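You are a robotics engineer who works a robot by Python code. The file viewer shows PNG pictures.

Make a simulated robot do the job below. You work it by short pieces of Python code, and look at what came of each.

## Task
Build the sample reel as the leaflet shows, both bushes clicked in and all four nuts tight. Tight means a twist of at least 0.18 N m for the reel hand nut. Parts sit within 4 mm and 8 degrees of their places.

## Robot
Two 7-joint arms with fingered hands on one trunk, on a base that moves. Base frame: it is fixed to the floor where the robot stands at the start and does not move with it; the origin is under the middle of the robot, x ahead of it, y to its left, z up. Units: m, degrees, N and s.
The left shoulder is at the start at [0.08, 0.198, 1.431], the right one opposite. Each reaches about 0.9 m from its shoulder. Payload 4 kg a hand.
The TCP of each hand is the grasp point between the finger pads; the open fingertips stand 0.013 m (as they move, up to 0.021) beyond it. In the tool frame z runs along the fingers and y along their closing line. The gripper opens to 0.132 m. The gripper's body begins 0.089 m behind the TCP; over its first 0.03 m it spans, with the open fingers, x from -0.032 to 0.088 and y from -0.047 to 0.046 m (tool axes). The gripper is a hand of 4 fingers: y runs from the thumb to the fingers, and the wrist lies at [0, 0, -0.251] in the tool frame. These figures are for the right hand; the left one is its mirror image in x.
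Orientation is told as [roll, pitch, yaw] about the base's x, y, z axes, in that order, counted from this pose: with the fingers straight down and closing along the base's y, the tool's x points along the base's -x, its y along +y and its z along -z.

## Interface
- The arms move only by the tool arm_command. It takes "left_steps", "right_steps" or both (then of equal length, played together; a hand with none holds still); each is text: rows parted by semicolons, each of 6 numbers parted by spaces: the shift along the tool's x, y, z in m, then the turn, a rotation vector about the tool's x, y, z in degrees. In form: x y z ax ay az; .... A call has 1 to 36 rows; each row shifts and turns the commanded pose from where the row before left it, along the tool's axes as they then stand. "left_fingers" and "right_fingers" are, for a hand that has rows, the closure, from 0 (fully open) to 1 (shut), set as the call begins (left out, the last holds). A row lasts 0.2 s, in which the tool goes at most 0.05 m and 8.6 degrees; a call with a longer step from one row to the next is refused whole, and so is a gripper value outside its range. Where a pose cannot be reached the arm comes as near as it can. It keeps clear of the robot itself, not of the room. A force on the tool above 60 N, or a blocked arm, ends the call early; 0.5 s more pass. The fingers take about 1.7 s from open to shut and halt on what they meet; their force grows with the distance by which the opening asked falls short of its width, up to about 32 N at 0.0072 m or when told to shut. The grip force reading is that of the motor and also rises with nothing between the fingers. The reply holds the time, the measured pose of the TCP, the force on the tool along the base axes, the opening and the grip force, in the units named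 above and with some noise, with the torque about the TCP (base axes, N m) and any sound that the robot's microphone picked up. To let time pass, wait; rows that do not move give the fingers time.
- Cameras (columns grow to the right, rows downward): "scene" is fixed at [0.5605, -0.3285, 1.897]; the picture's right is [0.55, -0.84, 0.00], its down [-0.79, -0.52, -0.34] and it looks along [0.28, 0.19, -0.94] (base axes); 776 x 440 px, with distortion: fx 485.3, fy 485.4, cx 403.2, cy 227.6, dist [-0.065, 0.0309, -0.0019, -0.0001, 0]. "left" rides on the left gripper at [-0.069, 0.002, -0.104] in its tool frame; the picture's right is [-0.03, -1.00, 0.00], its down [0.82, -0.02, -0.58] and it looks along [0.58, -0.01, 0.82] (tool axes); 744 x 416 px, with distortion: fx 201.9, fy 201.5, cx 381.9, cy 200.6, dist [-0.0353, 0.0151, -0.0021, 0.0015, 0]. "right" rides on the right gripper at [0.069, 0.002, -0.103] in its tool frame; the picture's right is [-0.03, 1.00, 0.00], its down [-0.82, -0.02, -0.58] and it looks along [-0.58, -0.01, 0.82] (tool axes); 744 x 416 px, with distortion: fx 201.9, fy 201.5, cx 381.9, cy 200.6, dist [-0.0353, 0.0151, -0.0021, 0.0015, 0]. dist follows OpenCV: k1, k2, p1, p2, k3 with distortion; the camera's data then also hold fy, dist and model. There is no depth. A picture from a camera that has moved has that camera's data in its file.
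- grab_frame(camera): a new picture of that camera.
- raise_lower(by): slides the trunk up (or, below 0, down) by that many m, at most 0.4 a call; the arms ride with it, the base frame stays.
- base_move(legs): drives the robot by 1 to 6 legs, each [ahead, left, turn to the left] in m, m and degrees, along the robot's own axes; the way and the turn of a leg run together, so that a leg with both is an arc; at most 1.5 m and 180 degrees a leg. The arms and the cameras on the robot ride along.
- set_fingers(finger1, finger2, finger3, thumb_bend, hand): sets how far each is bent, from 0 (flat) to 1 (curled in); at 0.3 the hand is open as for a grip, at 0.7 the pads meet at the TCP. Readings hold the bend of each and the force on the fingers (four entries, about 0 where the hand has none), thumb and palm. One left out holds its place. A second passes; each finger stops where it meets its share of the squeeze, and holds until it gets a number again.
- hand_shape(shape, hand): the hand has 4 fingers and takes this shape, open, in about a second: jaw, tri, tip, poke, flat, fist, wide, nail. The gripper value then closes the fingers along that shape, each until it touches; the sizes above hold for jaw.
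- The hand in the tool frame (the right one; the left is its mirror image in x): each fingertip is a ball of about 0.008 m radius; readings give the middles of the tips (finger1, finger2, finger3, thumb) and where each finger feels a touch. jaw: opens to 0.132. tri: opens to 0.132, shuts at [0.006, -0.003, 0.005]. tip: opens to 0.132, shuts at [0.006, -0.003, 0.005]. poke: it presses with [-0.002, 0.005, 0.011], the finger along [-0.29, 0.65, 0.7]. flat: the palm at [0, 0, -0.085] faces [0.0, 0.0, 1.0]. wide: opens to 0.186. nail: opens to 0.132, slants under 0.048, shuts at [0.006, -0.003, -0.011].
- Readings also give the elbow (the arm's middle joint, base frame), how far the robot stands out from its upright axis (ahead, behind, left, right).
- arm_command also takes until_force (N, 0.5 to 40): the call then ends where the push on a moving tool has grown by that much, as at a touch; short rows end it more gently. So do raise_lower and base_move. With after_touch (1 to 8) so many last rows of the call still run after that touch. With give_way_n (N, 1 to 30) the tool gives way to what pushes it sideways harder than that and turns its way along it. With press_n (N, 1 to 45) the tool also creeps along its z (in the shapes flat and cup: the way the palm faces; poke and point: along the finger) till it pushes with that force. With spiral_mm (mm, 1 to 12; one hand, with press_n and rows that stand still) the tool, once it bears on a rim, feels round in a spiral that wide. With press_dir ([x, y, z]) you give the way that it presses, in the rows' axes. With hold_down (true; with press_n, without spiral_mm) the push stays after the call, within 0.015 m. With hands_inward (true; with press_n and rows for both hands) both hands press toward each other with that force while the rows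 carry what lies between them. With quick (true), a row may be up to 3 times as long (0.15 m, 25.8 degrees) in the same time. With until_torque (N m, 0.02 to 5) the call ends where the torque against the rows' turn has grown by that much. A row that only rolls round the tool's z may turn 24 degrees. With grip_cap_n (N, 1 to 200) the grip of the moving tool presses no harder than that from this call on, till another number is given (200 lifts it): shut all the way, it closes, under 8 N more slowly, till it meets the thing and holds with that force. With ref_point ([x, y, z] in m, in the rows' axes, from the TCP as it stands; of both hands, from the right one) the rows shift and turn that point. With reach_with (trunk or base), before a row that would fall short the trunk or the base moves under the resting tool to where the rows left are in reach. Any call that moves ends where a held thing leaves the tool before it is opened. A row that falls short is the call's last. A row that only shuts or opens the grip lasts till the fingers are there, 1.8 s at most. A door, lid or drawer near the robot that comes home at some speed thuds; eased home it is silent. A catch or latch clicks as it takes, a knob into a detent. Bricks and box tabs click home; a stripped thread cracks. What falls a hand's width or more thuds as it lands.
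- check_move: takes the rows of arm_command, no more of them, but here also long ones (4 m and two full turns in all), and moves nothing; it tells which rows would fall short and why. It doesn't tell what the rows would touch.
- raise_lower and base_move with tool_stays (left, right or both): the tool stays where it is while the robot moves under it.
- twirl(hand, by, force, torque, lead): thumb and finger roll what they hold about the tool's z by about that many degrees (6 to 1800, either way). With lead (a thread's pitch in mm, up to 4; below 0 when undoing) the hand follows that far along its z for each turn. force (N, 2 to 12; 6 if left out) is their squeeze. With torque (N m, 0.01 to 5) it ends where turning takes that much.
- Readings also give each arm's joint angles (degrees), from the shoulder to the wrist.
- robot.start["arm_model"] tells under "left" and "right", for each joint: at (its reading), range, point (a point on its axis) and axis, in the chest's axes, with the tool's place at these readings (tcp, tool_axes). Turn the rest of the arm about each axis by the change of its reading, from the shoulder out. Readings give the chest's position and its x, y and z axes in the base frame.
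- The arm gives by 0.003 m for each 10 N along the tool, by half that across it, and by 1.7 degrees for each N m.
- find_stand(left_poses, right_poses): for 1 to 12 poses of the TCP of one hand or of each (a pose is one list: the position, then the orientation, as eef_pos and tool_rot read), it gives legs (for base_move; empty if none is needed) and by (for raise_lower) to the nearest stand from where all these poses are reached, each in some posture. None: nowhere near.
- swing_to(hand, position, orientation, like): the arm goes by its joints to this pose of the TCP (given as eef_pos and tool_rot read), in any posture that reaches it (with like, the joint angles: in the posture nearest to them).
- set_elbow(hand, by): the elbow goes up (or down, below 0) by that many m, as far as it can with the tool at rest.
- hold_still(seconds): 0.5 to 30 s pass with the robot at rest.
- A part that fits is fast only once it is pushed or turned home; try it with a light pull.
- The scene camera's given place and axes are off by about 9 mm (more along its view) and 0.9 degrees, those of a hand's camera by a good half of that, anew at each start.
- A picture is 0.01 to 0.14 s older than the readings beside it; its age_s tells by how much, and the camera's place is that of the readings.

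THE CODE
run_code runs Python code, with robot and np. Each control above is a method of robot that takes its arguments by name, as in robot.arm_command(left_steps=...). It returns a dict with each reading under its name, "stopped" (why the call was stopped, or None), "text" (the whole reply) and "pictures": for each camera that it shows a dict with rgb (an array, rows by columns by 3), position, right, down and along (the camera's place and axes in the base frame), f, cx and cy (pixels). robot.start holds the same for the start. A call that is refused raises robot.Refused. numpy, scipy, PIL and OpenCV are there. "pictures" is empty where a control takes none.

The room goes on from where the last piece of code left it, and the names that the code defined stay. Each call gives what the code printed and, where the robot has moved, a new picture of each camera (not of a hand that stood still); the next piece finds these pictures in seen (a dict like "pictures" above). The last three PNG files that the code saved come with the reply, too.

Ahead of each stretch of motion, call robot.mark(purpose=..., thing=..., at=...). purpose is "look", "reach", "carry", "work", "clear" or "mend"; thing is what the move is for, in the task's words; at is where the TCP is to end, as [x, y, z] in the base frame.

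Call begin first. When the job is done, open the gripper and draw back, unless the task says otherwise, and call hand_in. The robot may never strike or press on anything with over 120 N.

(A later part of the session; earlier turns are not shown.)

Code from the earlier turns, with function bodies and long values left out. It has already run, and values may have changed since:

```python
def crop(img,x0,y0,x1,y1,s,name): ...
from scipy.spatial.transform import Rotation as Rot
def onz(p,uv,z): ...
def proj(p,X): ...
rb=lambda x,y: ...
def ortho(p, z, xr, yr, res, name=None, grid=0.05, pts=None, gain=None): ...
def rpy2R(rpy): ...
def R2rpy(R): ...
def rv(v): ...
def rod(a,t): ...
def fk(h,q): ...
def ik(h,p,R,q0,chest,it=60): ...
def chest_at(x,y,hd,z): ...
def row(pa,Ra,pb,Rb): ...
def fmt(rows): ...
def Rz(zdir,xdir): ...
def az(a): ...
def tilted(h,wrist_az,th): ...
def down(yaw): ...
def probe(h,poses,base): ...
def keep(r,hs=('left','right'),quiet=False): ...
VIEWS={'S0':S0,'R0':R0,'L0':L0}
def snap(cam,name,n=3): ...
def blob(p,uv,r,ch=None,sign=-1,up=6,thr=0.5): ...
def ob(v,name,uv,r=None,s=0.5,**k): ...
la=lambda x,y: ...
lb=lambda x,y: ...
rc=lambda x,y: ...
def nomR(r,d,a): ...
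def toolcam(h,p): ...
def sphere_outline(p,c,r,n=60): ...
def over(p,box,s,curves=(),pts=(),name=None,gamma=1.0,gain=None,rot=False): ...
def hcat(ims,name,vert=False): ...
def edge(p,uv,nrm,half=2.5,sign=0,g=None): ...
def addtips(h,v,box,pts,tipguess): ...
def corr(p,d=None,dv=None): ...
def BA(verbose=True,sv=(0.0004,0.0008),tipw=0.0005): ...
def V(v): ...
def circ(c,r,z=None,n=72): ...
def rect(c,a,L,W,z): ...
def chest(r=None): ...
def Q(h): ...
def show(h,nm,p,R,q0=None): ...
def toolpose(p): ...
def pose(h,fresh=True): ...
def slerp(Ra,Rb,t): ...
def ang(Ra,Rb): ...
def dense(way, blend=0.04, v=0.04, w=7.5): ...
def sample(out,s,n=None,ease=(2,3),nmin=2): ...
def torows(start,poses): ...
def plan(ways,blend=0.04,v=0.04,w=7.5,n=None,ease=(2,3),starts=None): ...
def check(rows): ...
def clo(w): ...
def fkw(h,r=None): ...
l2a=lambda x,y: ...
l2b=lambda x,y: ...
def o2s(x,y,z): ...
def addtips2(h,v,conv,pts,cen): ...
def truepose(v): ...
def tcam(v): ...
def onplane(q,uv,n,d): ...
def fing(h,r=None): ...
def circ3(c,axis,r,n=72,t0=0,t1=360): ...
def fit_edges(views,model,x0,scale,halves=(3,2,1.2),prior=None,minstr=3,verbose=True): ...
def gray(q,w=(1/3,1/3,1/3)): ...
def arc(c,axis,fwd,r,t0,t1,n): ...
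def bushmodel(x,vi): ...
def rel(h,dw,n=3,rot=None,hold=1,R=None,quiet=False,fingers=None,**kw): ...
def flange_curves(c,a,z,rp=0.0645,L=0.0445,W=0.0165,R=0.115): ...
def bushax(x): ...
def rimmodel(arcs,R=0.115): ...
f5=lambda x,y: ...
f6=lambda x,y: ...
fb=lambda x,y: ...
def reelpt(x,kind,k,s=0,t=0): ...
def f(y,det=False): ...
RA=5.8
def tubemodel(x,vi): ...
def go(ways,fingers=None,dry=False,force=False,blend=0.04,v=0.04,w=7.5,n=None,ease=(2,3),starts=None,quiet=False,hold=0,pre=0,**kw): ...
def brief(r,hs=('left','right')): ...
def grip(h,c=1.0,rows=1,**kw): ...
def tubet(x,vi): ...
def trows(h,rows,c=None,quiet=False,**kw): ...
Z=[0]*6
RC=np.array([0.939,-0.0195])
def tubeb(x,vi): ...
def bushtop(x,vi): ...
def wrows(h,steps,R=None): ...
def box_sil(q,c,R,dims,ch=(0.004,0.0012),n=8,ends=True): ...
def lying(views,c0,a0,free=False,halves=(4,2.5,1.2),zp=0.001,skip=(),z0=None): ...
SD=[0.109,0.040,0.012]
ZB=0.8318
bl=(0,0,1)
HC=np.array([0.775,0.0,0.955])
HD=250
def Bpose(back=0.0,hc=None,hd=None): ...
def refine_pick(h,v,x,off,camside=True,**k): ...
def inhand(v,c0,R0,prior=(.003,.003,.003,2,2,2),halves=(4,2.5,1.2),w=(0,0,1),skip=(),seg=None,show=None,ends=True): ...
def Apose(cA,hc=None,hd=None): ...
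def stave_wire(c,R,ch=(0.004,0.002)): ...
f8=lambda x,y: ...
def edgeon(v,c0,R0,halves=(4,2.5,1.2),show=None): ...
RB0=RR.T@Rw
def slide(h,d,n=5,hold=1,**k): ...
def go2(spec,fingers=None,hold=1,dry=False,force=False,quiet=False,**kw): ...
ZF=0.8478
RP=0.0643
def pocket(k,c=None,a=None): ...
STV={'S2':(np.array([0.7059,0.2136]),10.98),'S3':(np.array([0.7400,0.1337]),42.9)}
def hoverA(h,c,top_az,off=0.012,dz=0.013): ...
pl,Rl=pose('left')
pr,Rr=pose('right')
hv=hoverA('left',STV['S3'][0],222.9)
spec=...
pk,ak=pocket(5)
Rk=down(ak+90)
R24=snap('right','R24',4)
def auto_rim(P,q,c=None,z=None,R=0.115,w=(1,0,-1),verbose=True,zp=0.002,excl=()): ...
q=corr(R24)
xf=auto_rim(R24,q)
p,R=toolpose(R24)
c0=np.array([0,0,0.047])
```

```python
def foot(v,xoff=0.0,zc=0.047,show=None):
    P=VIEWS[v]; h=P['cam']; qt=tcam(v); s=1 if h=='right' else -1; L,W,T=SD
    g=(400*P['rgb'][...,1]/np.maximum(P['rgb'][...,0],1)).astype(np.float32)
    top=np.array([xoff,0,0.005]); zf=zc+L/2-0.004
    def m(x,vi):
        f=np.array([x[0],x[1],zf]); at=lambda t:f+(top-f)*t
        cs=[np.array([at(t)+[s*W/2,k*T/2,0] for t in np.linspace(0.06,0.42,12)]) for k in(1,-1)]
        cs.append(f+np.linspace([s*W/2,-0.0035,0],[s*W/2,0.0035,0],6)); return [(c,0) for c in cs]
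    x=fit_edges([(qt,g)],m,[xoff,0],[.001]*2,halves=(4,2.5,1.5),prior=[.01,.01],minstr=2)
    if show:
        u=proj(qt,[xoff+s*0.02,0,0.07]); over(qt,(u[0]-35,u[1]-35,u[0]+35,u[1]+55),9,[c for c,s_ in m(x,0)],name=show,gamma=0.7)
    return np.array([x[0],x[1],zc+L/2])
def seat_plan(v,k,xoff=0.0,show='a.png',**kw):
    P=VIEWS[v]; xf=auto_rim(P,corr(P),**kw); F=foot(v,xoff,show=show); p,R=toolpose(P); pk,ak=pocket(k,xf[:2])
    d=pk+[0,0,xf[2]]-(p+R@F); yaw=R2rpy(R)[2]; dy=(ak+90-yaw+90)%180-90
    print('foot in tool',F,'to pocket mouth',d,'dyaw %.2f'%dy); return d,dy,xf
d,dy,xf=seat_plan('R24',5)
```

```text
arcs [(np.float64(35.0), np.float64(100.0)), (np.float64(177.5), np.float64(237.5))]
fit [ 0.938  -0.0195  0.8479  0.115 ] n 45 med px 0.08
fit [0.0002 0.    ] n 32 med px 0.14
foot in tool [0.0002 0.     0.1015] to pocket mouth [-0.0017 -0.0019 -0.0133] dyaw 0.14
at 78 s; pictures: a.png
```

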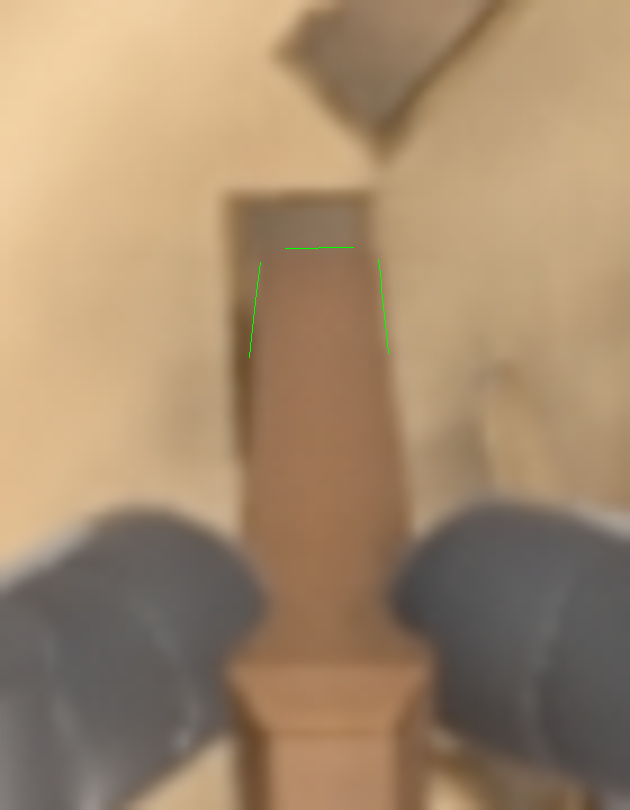

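```python
def seat(h,d,dy=0,depth=0.015,F=6):
    p0,R=pose(h); tot=-d[2]+depth; n=int(np.ceil(tot/0.004))
    rows=wrows(h,[[d[0]/2,d[1]/2,-tot/n]]*2+[[0,0,-tot/n]]*(n-2),R); rows[0][5]=-dy/2; rows[1][5]=-dy/2
    r=trows(h,rows,until_force=F); dd=pose(h)[0]-p0; print('moved',dd,'depth in pocket %.4f'%(d[2]-dd[2])); return r
def seated(v,k,xoff=0.0,zc=0.047,**kw):
    P=VIEWS[v]; xf=auto_rim(P,corr(P),verbose=False,**kw); p,R=toolpose(P); pk,ak=pocket(k,xf[:2])
    top=p+R@np.array([xoff,0,zc-SD[0]/2]); print('flange',xf[:3],'stave top rel pocket mouth',top-pk-[0,0,xf[2]]); return top-pk-[0,0,xf[2]]
r=seat('right',d,dy)
R25=snap('right','R25',3); e=seated('R25',5)
```

```text
t=80.8 stopped: stopped in row 8 (right hand): the force on the tool changed by as much as was asked; the commanded pose now lies on the row's line, as far along as the tool got
  R [0.8991, -0.0686, 0.9399] [0.0, 0.0, -39.3] F [-0.4, 0.7, 1.0] M [0.09, 0.05, 0.01] w 0.0085 g 11.9 q [-21.0, 16.6, 36.2, 43.6, 40.1, -118.6, 15.3] chest z 1.428
  * right_touch : [[0.0184, 0.0061, 0.0042], [-0.0177, 0.006, 0.0051], [-0.0181, -0.0054, 0.0047], [0.0187, -0.0063, 0.0044]]
  * stopped in row 8 (right hand) : the force on the tool changed by as much as was asked; the commanded pose now lies on the row's line, as far along as the tool got
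moved [-0.0014 -0.0005 -0.0207] depth in pocket 0.0074
flange [ 0.9373 -0.0187  0.8481] stave top rel pocket mouth [0.001  0.0009 0.1014]
at 81 s; pictures: scene, right
```

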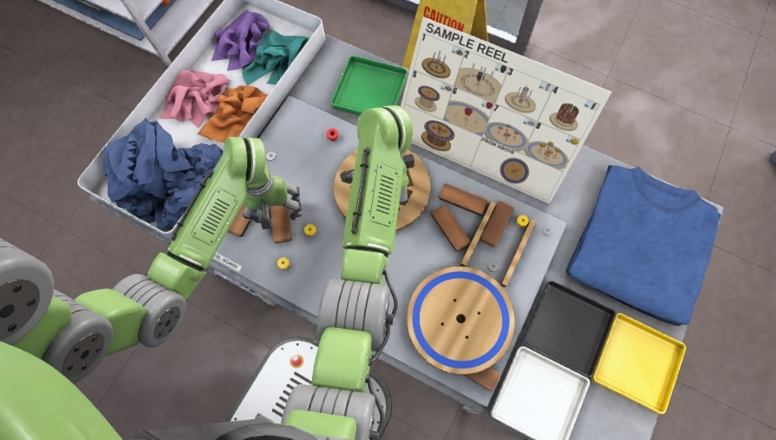

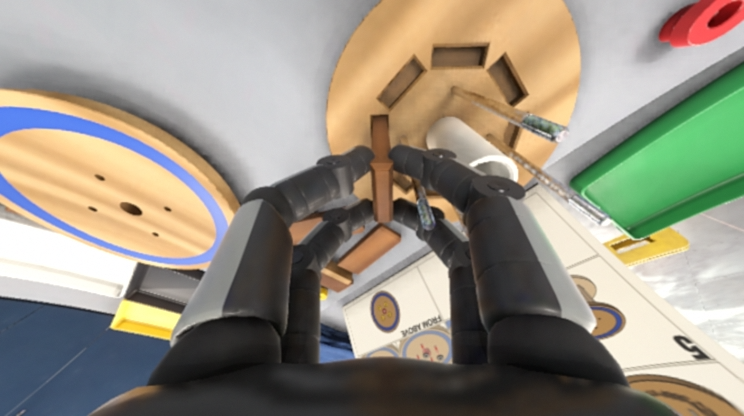

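```python
robot.mark(purpose='work',thing='the first stave, pressed into its pocket',at=list(map(float,pk+[0,0,ZF+0.0915])))
r=trows('right',wrows('right',[[-0.0005,-0.0005,-0.002]]*2+[[0,0,0]]*3)); fing('right')
R26=snap('right','R26',3); e=seated('R26',5)
cB=edgeon('R26',np.array([0,0,0.047]),RB0,halves=(2,1.2))
hcat([over(corr(v),(355,95,410,235),7,gamma=0.7) for v in (R24,R25,R26)],'a.png');
```

```text
t=81.8 stopped: None
  R [0.8983, -0.0696, 0.9405] [0.2, -0.2, -39.3] F [-1.1, -0.3, 6.6] M [0.05, 0.03, -0.01] w 0.0082 g 12.0 q [-20.9, 16.0, 36.4, 44.1, 39.9, -118.3, 15.1] chest z 1.4282
  * right_mean force : [0.02, 0.38, 6.86]
  * right_touch : [[0.0186, 0.0058, 0.0058], [-0.0176, 0.0055, 0.0055], [-0.0183, -0.0058, 0.0049], [0.0194, -0.0057, 0.0053]]
  tips [[0.0178, 0.0103, 0.005], [-0.0176, 0.0121, 0.005], [-0.0175, -0.0117, 0.0044], [0.0179, -0.011, 0.0051]] bend [0.68, 0.68, 0.69, 0.67] ff [12.1, 11.5, 11.4, 0.0, 11.7, 0.0]
flange [ 0.9384 -0.0189  0.8468] stave top rel pocket mouth [-0.0006 -0.0004  0.101 ]
fit [-0.0021  0.0008  0.0464] n 31 med px 0.25
at 82 s; pictures: scene, a.png
```

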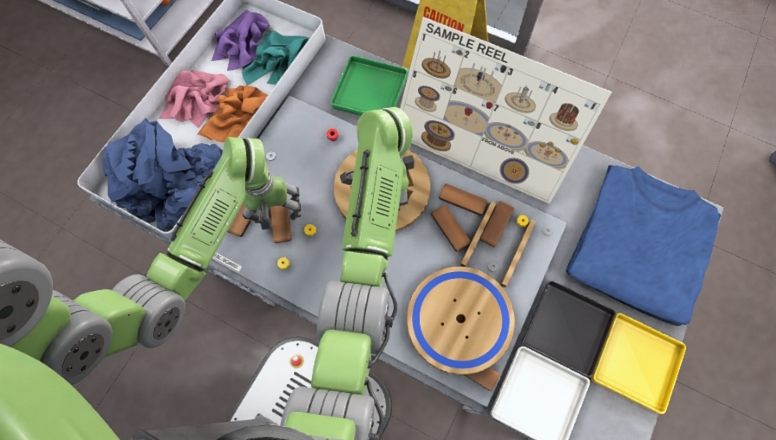

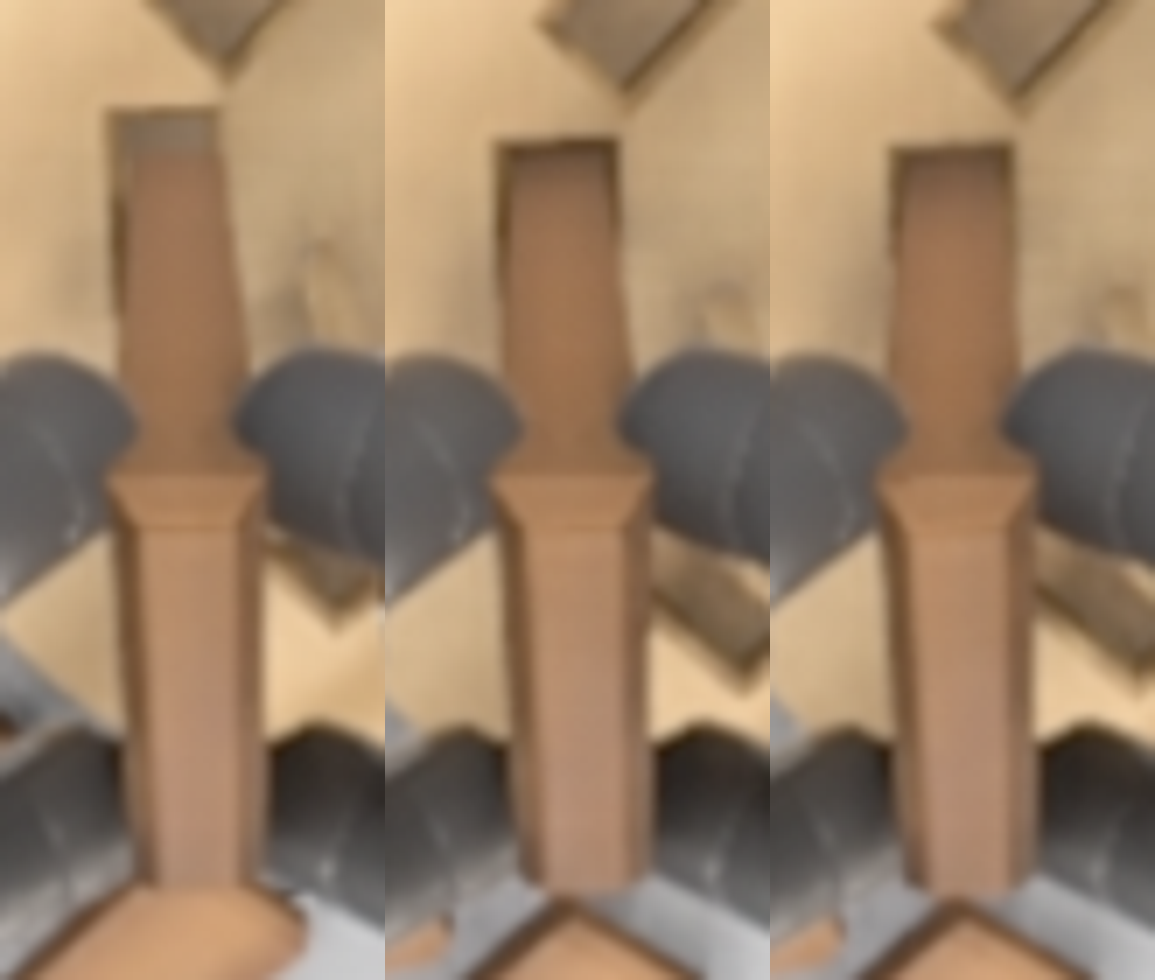

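```python
def refine_pick(h,v,x,off,name='a.png',**k):
    P=VIEWS[v]; xx,m=lying([(corr(P),gray(P,bl))],x[:2],x[3],halves=(5,3,2,1.2),zp=0.002,**k)
    p,R=toolpose(P); cam=R@np.array([-1. if h=='left' else 1.,0,0]); a=xx[3] if az(xx[3])@cam>0 else xx[3]+180
    tg=np.r_[xx[:2],xx[2]-0.006+0.0137]-off*az(a)
    if name: over(corr(P),(300,30,470,250),3,[c for c,s in m(xx,0)],name=name)
    print('pick shift',tg-p); return tg,down(a if h=='left' else a+180)
L9=snap('left','L9',3)
tgA=refine_pick('left','L9',np.r_[STV['S3'][0],0,STV['S3'][1]],0.012)
pr,Rr=pose('right'); pb,Rb=Bpose(0.042)
robot.mark(purpose='reach',thing='the second stave',at=list(map(float,tgA[0])))
spec={'left':dict(way=[tgA],delay=12,n=4),'right':dict(way=[(pr+[0,0,0.065],Rr),((0.80,-0.10,1.0),slerp(Rr,Rb,0.5)),(pb+[0,0,0.002],Rb)],delay=3,blend=[0.02,0.05])}
r=go2(spec,fingers={'right':clo(0.028)}); fing('right')
r=trows('left',[Z]*6,c=1.0,grip_cap_n=12)
L10=snap('left','L10',2); S1=snap('scene','S1',3); crop(S1['rgb'],325,130,440,245,7,'b.png')
```

```text
fit [ 0.7392  0.1325  0.8356 43.1119  0.109   0.04    0.012 ] n 55 med px 0.18
pick shift [-0.0003 -0.0031 -0.0143]
t=87.6 stopped: None
  L [0.749, 0.1424, 0.8462] [0.1, 0.2, -137.1] F [0.9, -0.5, 0.3] M [-0.06, -0.04, 0.02] w 0.054 g 0.1 q [1.8, -10.1, 21.6, 83.9, 140.8, 116.8, 87.3] chest z 1.4287
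  R [0.7439, -0.0867, 0.9547] [90.0, 0.0, -20.0] F [1.5, 0.4, 0.8] M [0.01, -0.02, 0.02] w 0.0277 g 0.1 q [12.9, -23.4, 18.4, 72.5, 123.0, -94.5, -84.6] chest z 1.4287
  * left_touch : [[-0.0205, 0.0357, 0.0151], None, [0.0148, -0.0353, 0.0147], None]
    left rows 21 at [0.7476 0.1407 0.8457] miss mm [-0.3  0.   2.5] deg [ 0.03 -0.25 -0.08]
    right rows 21 at [ 0.7434 -0.0881  0.9542] miss mm [-1.  -4.  -2.8] deg [-0.12  0.05 -0.11]
  tips [[0.0183, 0.0216, 0.0047], [-0.0179, 0.0226, 0.0053], [-0.0181, -0.0215, 0.005], [0.0177, -0.0218, 0.0053]] bend [0.62, 0.62, 0.62, 0.61] ff [0.0, 0.0, 0.1, 0.0, 0.0, 0.0]
t=89.6 stopped: None
  L [0.7488, 0.1425, 0.8457] [0.0, 0.2, -137.1] F [0.3, -0.5, 0.3] M [0.01, -0.01, 0.0] w 0.0358 g 12.1 q [1.8, -10.1, 21.5, 83.9, 140.8, 116.7, 87.3] chest z 1.4287
  * left_mean force : [0.41, -0.46, 1.3]
  * left_touch : [[-0.0197, 0.0206, 0.0054], [0.0185, 0.0201, 0.0051], [0.02, -0.0196, 0.0044], [-0.0179, -0.0191, 0.0052]]
  tips [[-0.0185, 0.0256, 0.0055], [0.0176, 0.0247, 0.0051], [0.0182, -0.0248, 0.0052], [-0.0181, -0.0244, 0.0041]] bend [0.59, 0.6, 0.6, 0.59] ff [10.0, 11.6, 10.5, 0.0, 10.6, 0.0]
at 90 s; pictures: scene, right, left, a.png, b.png
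```

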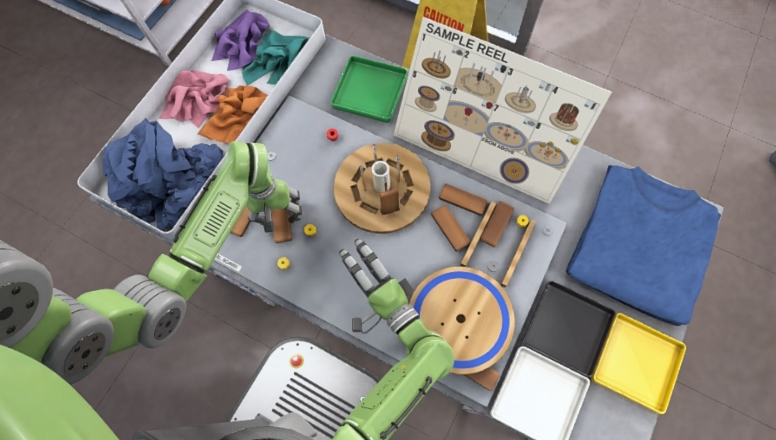

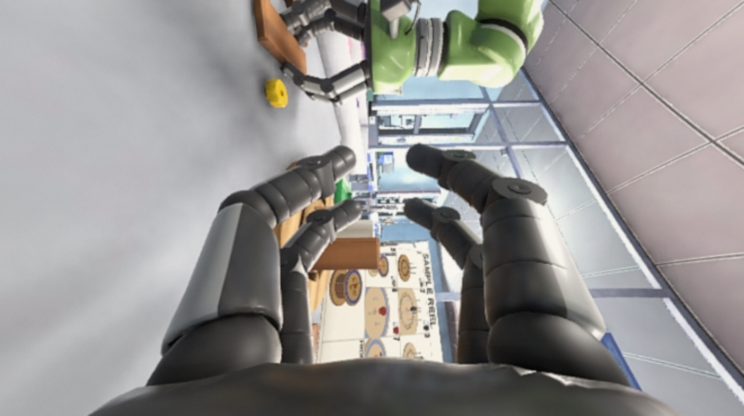

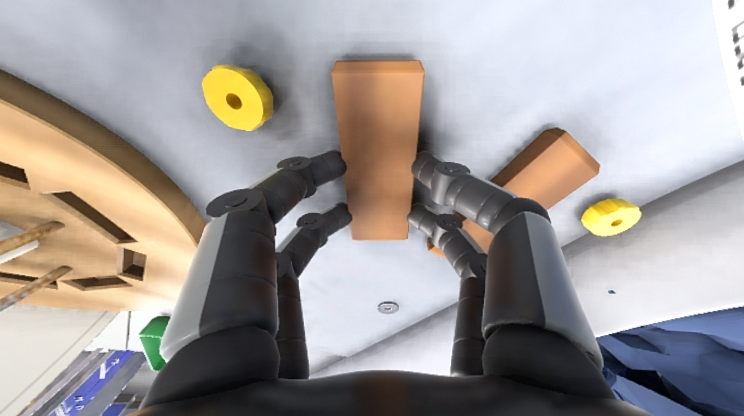

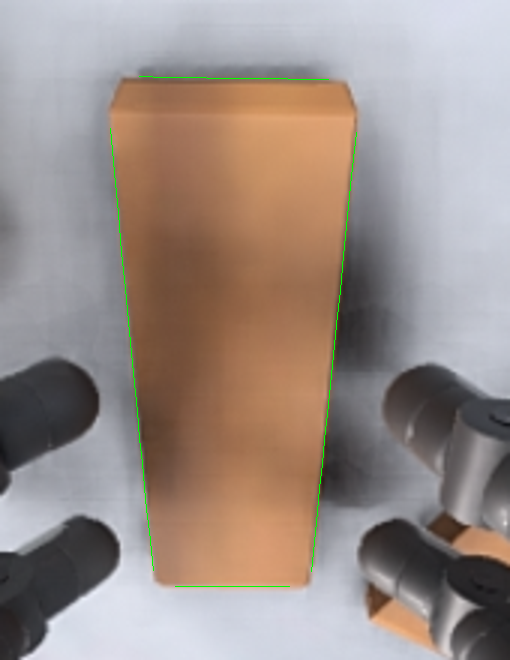

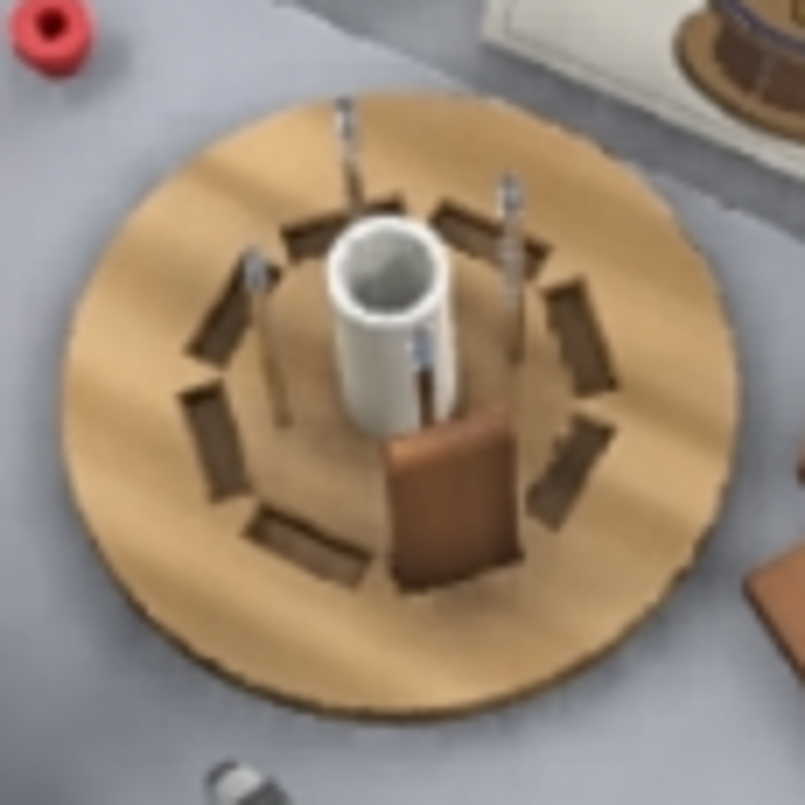

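```python
def carryA(v,mid=None,lift=0.06):
    cA,RA_=inhand(v,[-0.012,0,0.008],np.eye(3),prior=(.003,.003,.003,.3,.5,2))
    yawin=np.degrees(np.arctan2(RA_[1,0],RA_[0,0])); R=down(HD+yawin); pa=HC-R@cA; p,R0=pose('left')
    way=[(p+[0,0,lift],R0)]+(mid or [])+[(pa,R)]
    robot.mark(purpose='carry',thing='a stave, to the right hand',at=list(map(float,pa)))
    go({'left':way},blend=0.05,ease=(3,4),hold=1); return cA,RA_
def measure_LR(cA,tagL,tagR):
    PL=snap('left',tagL,3); PR=snap('right',tagR,3)
    cA,RA_=inhand(tagL,cA,np.eye(3),prior=(.003,.003,.003,.5,.5,2))
    pL,RL=toolpose(PL); pR,RR=toolpose(PR); cw=pL+RL@cA; RB=RR.T@RL@RA_; c0=RR.T@(cw-pR)
    cB=edgeon(tagR,c0+[0,0.002,0],RB,halves=(4,2.5,1.2)); print('by readings',c0,'by B camera',cB,'angles',np.round(np.degrees([RB[0,0],RB[1,0],RB[1,1]]),2))
    hcat([over(tcam(tagL),(320,0,440,80),8),over(tcam(tagR),(355,100,415,200),6.4,stave_wire(cB,RB))],'a.png')
    return cA,RA_,c0,cB,RB
cA,RA_=carryA('L10',mid=[((0.775,0.08,0.963),down(243))])
cA,RA_,c0,cB,RB=measure_LR(cA,'L11','R27')
```

```text
fit [-0.013   0.0011  0.0082  0.0773  0.2237 -1.0852] n 54 med px 0.14
t=92.4 stopped: None
  L [0.7802, 0.0133, 0.9613] [-0.1, 0.0, -111.2] F [-0.3, -0.3, -0.6] M [0.02, 0.02, -0.01] w 0.0358 g 11.9 q [-18.0, -5.5, 32.1, 86.8, 118.5, 149.8, 110.4] chest z 1.4287
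  * left_touch : [[-0.0187, 0.0215, 0.005], [0.0178, 0.0194, 0.0046], [0.0184, -0.0192, 0.0054], [-0.0184, -0.0193, 0.0051]]
    left rows 11 at [0.7792 0.0132 0.9626] miss mm [ 0.5  0.7 -0.6] deg [-0.21  0.12  0.03] reading-cam [ 1.   0.1 -1.3]
fit [-0.0128  0.0008  0.0089  0.0756  0.992  -0.9103] n 54 med px 0.12
fit [-0.0004  0.0041  0.0943] n 32 med px 0.20
by readings [-0.0008  0.0001  0.0929] by B camera [-0.0004  0.0041  0.0943] angles [-0.2   0.85 -0.14]
at 92 s; pictures: scene, left, a.png
```

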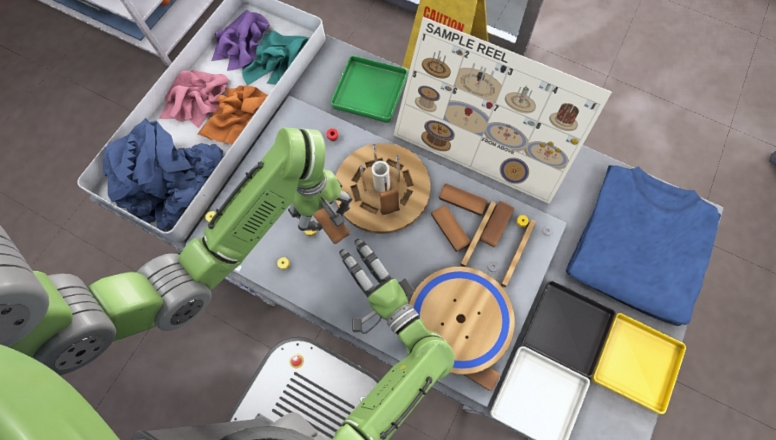

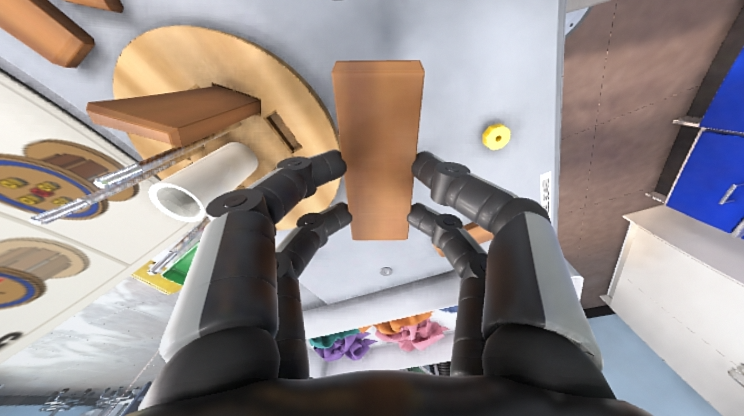

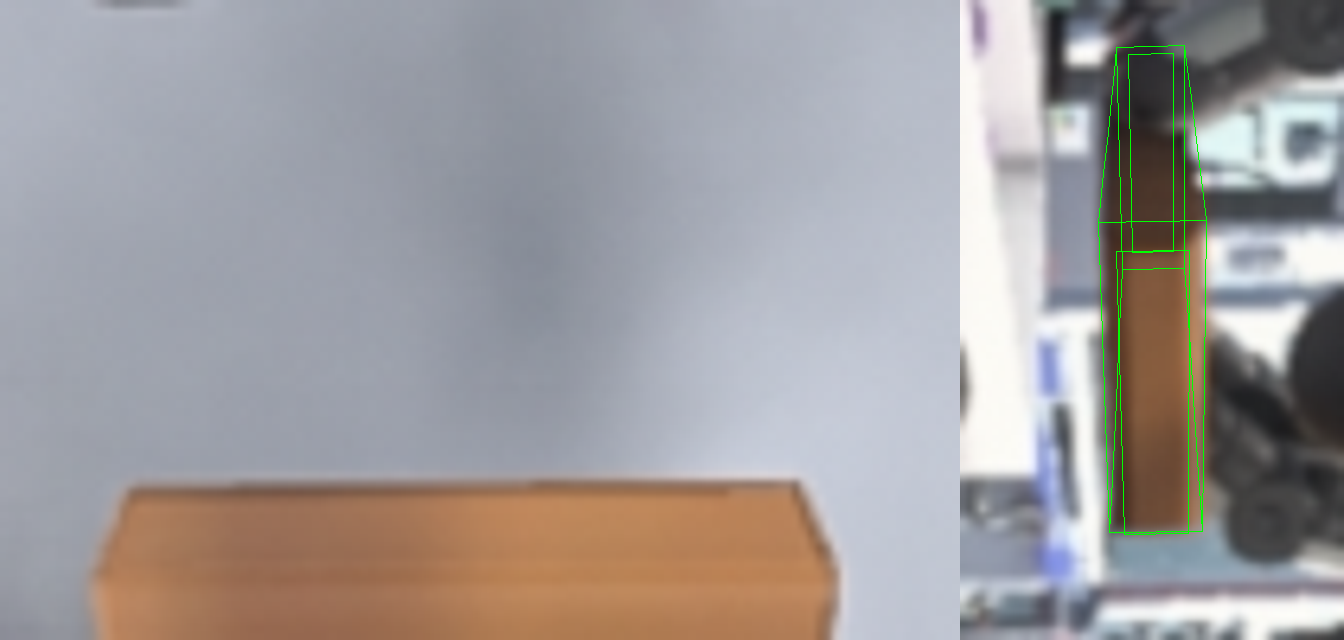

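```python
def gap(v,cA,RA_,rows=(98,104,110),show='a.png'):
    """sideways place of the receiver's fingers against the stave's axis, in the giver's tool frame"""
    P=VIEWS[v]; qt=tcam(v); g=gray(P,(1,0,-1)); res=[]; marks=[]
    for rr in rows:
        line=g[rr-1:rr+2].mean(0); c=382; th=0.5*(line[c-4:c+5].mean()+0); l=c; r_=c
        while line[l]>th: l-=1
        while line[r_]>th: r_+=1
        ul=l+(th-line[l])/(line[l+1]-line[l]); ur=r_-(th-line[r_])/(line[r_-1]-line[r_]); marks+=[(ul,rr),(ur,rr)]
        X=onz(qt,np.array([[ul,rr],[ur,rr]]),cA[2]-0.022); mid=X.mean(0); res.append(((RA_.T@(mid-cA))[1],abs(X[0,1]-X[1,1])))
    if show: over(qt,(320,0,440,130),5,[],marks,name=show,gamma=0.7)
    print('gap offset, width',np.round(res,4).tolist()); return np.median([a for a,b in res])
robot.mark(purpose='reach',thing="the second stave's end",at=list(map(float,Bpose()[0])))
r=slide('right',[0.001,0.0038,0.093-0.047])
L12=snap('left','L12',2); R28=snap('right','R28',3)
cB=edgeon('R28',np.array([0,0,0.047]),RB,halves=(3,2,1.2))
gy=gap('L12',cA,RA_); gap('L8',np.array([-0.0123,0.0001,0.0086]),np.eye(3),show=None)
```

```text
t=93.7 stopped: None
  R [0.7575, -0.0428, 0.9558] [89.8, 0.0, -19.9] F [-0.2, 0.2, 0.1] M [0.0, 0.01, 0.02] w 0.0277 g 0.1 q [1.7, -21.5, 18.1, 71.9, 122.0, -81.1, -90.1] chest z 1.4287
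fit [-0.0034  0.0011  0.0491] n 32 med px 0.16
gap offset, width [[-0.0008, 0.0227], [-0.0008, 0.0231], [-0.001, 0.0243]]
gap offset, width [[0.0002, 0.0233], [0.0002, 0.0233], [0.0001, 0.0238]]
at 94 s; pictures: scene, right, a.png
```

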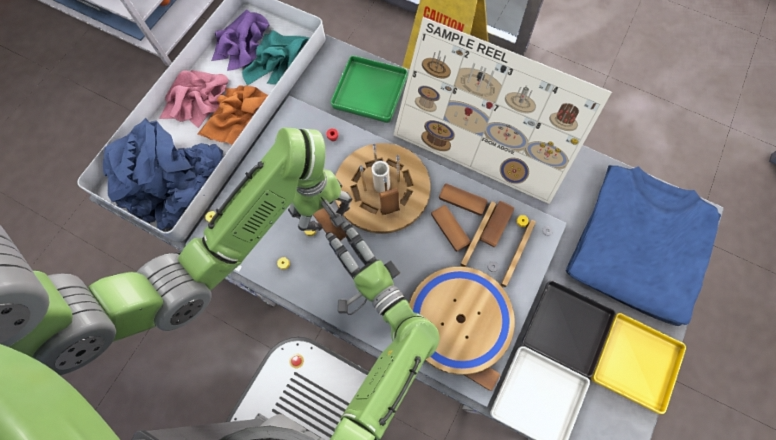

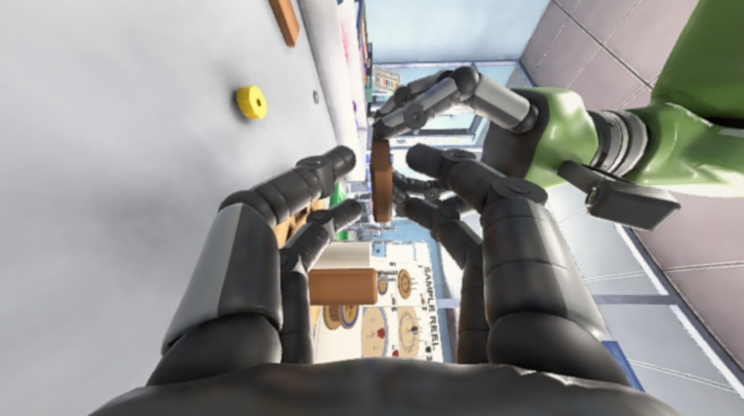

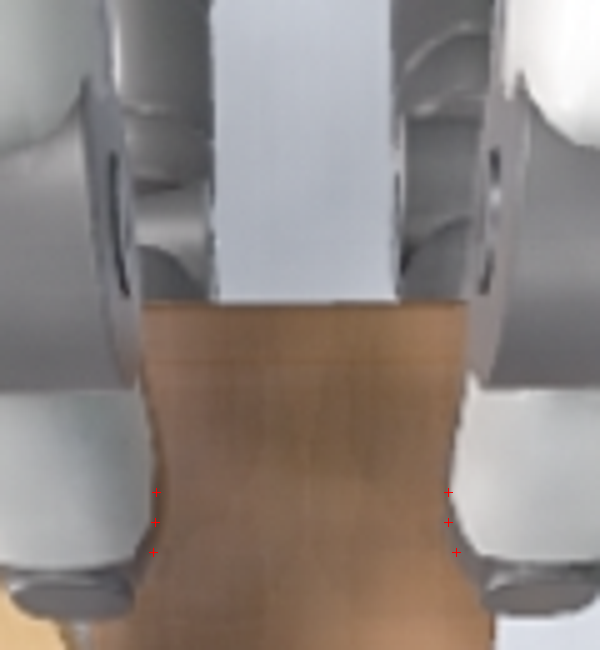

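```python
r=trows('right',[[gy,cB[1]*0.8,0.0005,0,0,0]]+[Z]*5,c=1.0,grip_cap_n=12)
assert min(r['right_finger forces'][i] for i in (0,1,2,4))>5
pl,Rl=pose('left'); pr,Rr=pose('right')
pk,ak=pocket(3); Rk=down(ak-90); hv=hoverA('left',STV['S2'][0],190.98)
spec={'left':dict(way=[(pl+[0,0,0.03],Rl),(np.r_[hv[0][:2],0.96],hv[1]),hv],delay=2,blend=[0.015,0.06],ease=(2,3)),
      'right':dict(way=[((0.79,-0.03,1.0),slerp(Rr,Rk,0.55)),(pk+0.025*az(ak)+[0,0,1.008],Rk),(pk+[0,0,0.997],Rk),(pk+[0,0,ZF+0.1015+0.012],Rk)],delay=7,blend=[0.05,0.02,0.01],ease=(2,4))}
robot.mark(purpose='carry',thing='the second stave, to its pocket',at=list(map(float,pk+[0,0,ZF+0.0935])))
r=go2(spec,fingers={'left':clo(0.054)}); fing('right')
R29=snap('right','R29',4)
d,dy,xf=seat_plan('R29',3)
```

```text
t=95.2 stopped: None
  R [0.7597, -0.0416, 0.9571] [89.7, 0.1, -20.0] F [1.0, 1.5, -0.8] M [0.0, 0.02, -0.06] w 0.009 g 12.4 q [1.5, -21.4, 18.2, 71.9, 121.8, -80.8, -89.9] chest z 1.4287
  * right_mean force : [-0.09, -0.13, 0.27]
  * right_touch : [[0.0173, 0.0061, 0.0047], [-0.0181, 0.0061, 0.0049], [-0.0181, -0.0054, 0.004], [0.0185, -0.0057, 0.0053]]
  tips [[0.018, 0.0105, 0.005], [-0.0182, 0.0109, 0.0057], [-0.0182, -0.011, 0.0049], [0.0174, -0.0113, 0.0053]] bend [0.68, 0.68, 0.68, 0.67] ff [10.2, 9.6, 11.4, 0.0, 10.0, 0.1]
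t=102.8 stopped: None
  L [0.719, 0.2168, 0.859] [-0.3, 0.2, -169.1] F [-0.2, -0.1, -0.9] M [0.0, -0.03, -0.01] w 0.0535 g 0.0 q [14.6, -20.1, 36.7, 77.5, 141.4, 115.2, 43.3] chest z 1.4317
  R [0.8889, 0.0228, 0.9628] [0.2, 0.0, 51.0] F [0.2, -0.1, -0.3] M [-0.04, -0.02, 0.03] w 0.0091 g 11.4 q [-29.9, 32.0, 17.8, 48.1, 41.5, -120.7, -64.9] chest z 1.4317
  * right_touch : [[0.018, 0.006, 0.0044], [-0.0176, 0.0066, 0.0051], [-0.0188, -0.0061, 0.005], [0.0172, -0.006, 0.003]]
    left rows 28 at [0.7178 0.2167 0.8582] miss mm [0.1 0.8 0.4] deg [0.32 0.09 0.12]
    right rows 28 at [0.8886 0.0227 0.9634] miss mm [-0.6  1.5  2.1] deg [0.21 0.09 0.23]
  tips [[0.018, 0.0105, 0.005], [-0.0182, 0.0109, 0.0057], [-0.0182, -0.011, 0.0049], [0.0174, -0.0113, 0.0053]] bend [0.68, 0.68, 0.68, 0.67] ff [10.2, 10.5, 10.6, 0.0, 10.3, 0.0]
arcs [(np.float64(100.0), np.float64(107.5)), (np.float64(135.0), np.float64(192.5)), (np.float64(290.0), np.float64(335.0))]
fit [ 0.9386 -0.019   0.8476  0.115 ] n 42 med px 0.06
fit [0.0002 0.0001] n 32 med px 0.25
foot in tool [0.0002 0.0001 0.1015] to pocket mouth [ 0.0005 -0.0013 -0.0143] dyaw -0.23
at 103 s; pictures: scene, right, left, a.png
```

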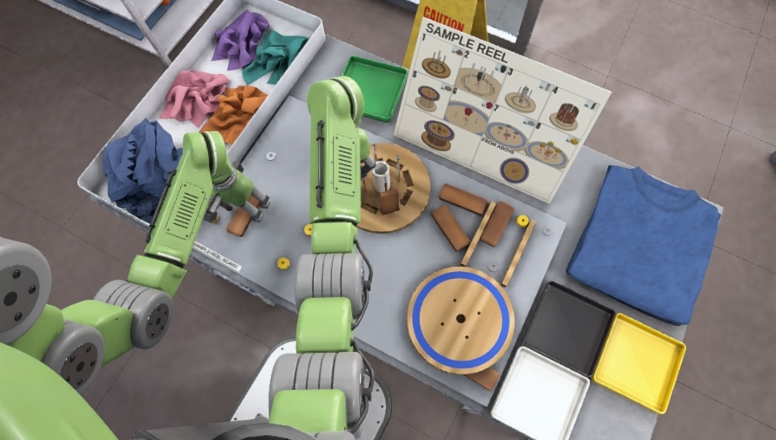

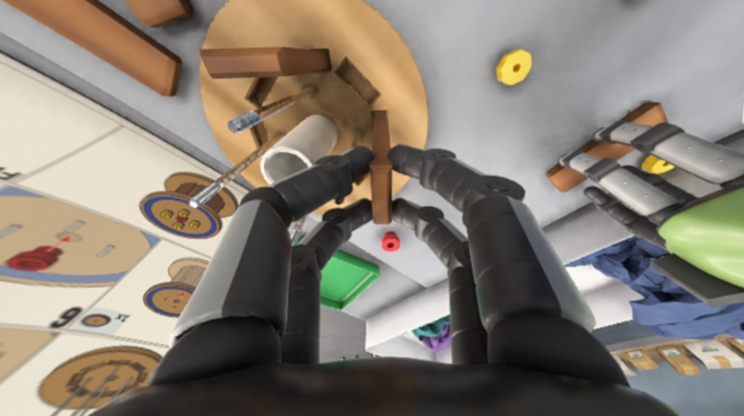

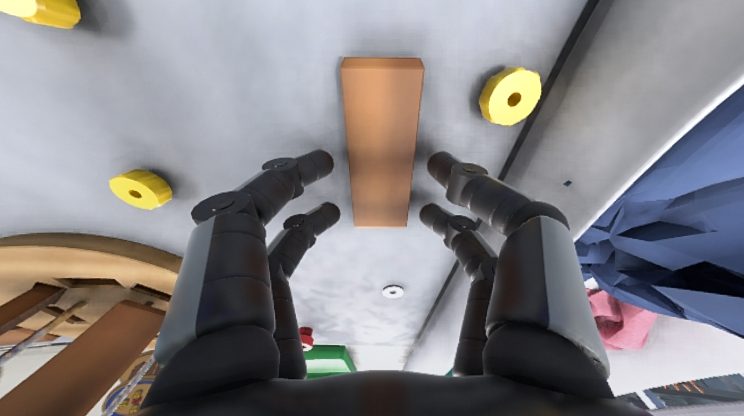

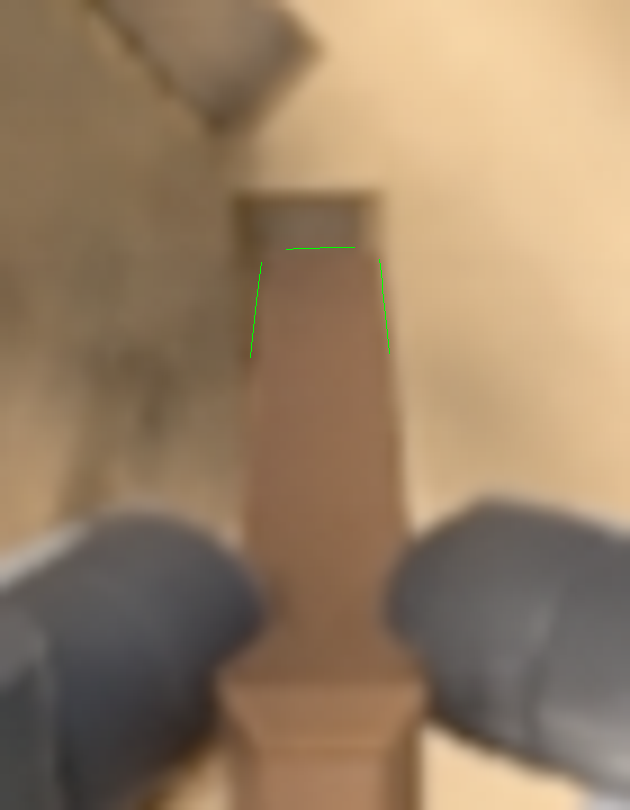

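```python
robot.mark(purpose='work',thing='the second stave, pressed into its pocket',at=list(map(float,pk+[0,0,ZF+0.0935])))
r=seat('right',d,dy,F=7)
R30=snap('right','R30',3); e=seated('R30',3)
over(corr(R30),(340,90,425,235),6,gamma=0.7,name='a.png');
```

```text
t=105.1 stopped: stopped in row 8 (right hand): the force on the tool changed by as much as was asked; the commanded pose now lies on the row's line, as far along as the tool got
  R [0.8914, 0.0227, 0.9401] [0.2, 0.1, 51.0] F [-1.1, -1.7, 0.6] M [-0.1, 0.02, -0.04] w 0.0076 g 11.6 q [-29.8, 34.1, 14.3, 45.5, 38.3, -115.1, -68.1] chest z 1.4316
  * right_touch : [[0.0179, 0.0063, 0.005], [-0.0183, 0.0053, 0.0047], [-0.0189, -0.0052, 0.0047], [0.0188, -0.0061, 0.0056]]
  * stopped in row 8 (right hand) : the force on the tool changed by as much as was asked; the commanded pose now lies on the row's line, as far along as the tool got
moved [ 0.0014 -0.0004 -0.0216] depth in pocket 0.0074
flange [ 0.9373 -0.0189  0.8483] stave top rel pocket mouth [0.0026 0.0005 0.101 ]
at 105 s; pictures: scene, right, a.png
```

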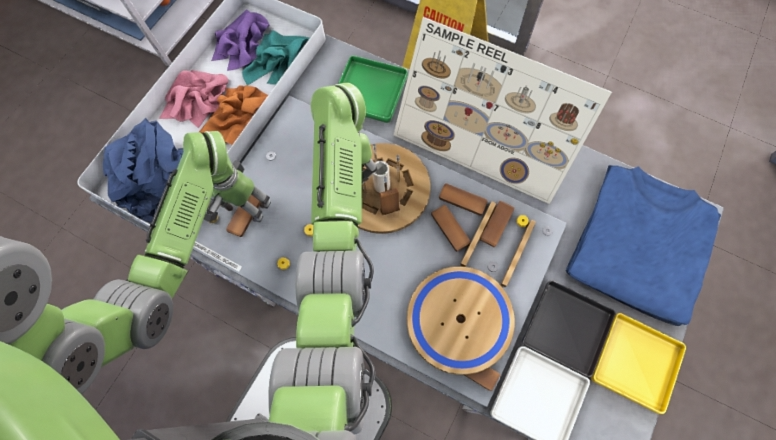

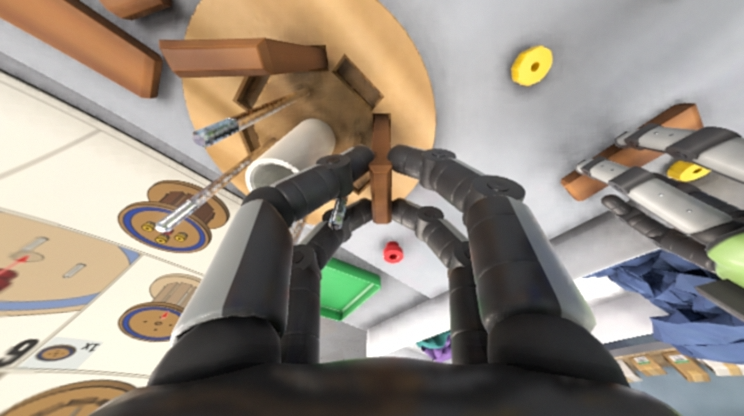

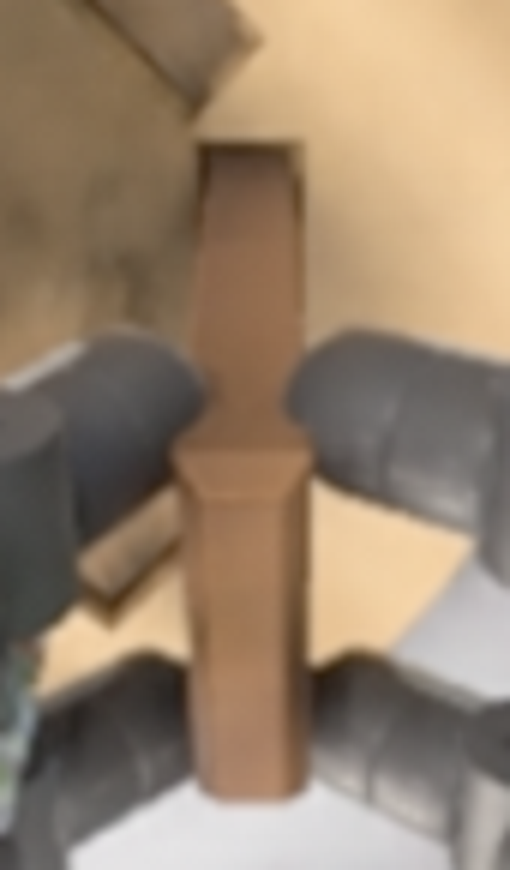

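```python
r=trows('right',wrows('right',[[-0.0012,-0.0003,-0.0008]]*2))
L13=snap('left','L13',3)
tgA=refine_pick('left','L13',np.r_[STV['S2'][0],0,STV['S2'][1]],0.012); tgA=(tgA[0]+[0,0,0.001],tgA[1])
pr,Rr=pose('right'); pb,Rb=Bpose(0.038)
pk7,ak7=pocket(7)
print('far-right test:',check({'right':torows((pr,Rr),[(pr+[0,0,0.07],Rr),(pk7+[0,0,1.01],down(50.8)),(pk7+[0,0,0.935],down(50.8))])}))
robot.mark(purpose='reach',thing='the third stave',at=list(map(float,tgA[0])))
spec={'left':dict(way=[tgA],delay=14,n=4),'right':dict(way=[(pr+[0,0,0.068],Rr),((0.81,-0.05,1.01),slerp(Rr,Rb,0.45)),(pb+[0,0,0.005],Rb)],delay=3,blend=[0.02,0.05])}
r=go2(spec,fingers={'right':clo(0.028)})
r=trows('left',[Z]*6,c=1.0,grip_cap_n=12)
L14=snap('left','L14',2); S1=snap('scene','S2',3); crop(S1['rgb'],325,130,440,245,7,'b.png')
```

```text
t=106.0 stopped: None
  R [0.8871, 0.0197, 0.9391] [0.1, 0.0, 51.0] F [0.3, 0.5, 0.0] M [-0.05, -0.04, -0.03] w 0.007 g 12.2 q [-29.9, 32.8, 14.9, 46.6, 38.5, -115.5, -67.8] chest z 1.4317
  * right_touch : [[0.018, 0.0052, 0.0052], [-0.0187, 0.0065, 0.0047], [-0.0185, -0.0064, 0.006], [0.0186, -0.0058, 0.0051]]
fit [ 0.7042  0.2147  0.8369 11.0806  0.109   0.04    0.012 ] n 55 med px 0.13
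pick shift [-0.0018  0.0003 -0.0138]
far-right test: every row is in reach
t=112.6 stopped: None
  L [0.7163, 0.2156, 0.8466] [0.2, 0.3, -169.1] F [0.9, 0.5, 2.9] M [-0.08, 0.0, 0.0] w 0.0539 g 0.1 q [15.4, -19.0, 34.9, 76.4, 143.4, 112.4, 44.0] chest z 1.4333
  R [0.7459, -0.0805, 0.9584] [89.8, 0.0, -20.2] F [0.8, -0.4, 0.6] M [-0.05, 0.0, -0.04] w 0.0275 g 0.1 q [11.2, -24.1, 19.8, 72.0, 122.6, -92.0, -85.5] chest z 1.4333
  * left_touch : [[-0.0199, 0.0356, 0.0154], None, None, None]
    left rows 23 at [0.7156 0.2163 0.8453] miss mm [-0.4 -0.7 -0.3] deg [-0.15 -0.23  0.13]
    right rows 23 at [ 0.7448 -0.081   0.9599] miss mm [-1.  -0.6 -0.1] deg [-0.12  0.2  -0.33]
t=114.5 stopped: None
  L [0.7171, 0.2146, 0.8466] [0.4, 0.1, -168.9] F [0.1, -2.5, 4.7] M [-0.12, 0.03, 0.06] w 0.0381 g 0.1 q [15.4, -18.9, 34.9, 76.3, 143.5, 112.7, 44.0] chest z 1.4318
  * left_mean force : [0.71, -1.92, 4.19]
  * left_touch : [[-0.0195, 0.0279, 0.0138], None, [0.0178, -0.0232, 0.0106], None]
  tips [[-0.0175, 0.0295, 0.0068], [0.0182, 0.0277, 0.0061], [0.0184, -0.0268, 0.0043], [-0.0182, -0.027, 0.0053]] bend [0.57, 0.58, 0.58, 0.58] ff [4.5, 0.3, 0.6, 0.1, 0.1, 0.1]
at 115 s; pictures: scene, right, left, a.png, b.png
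```

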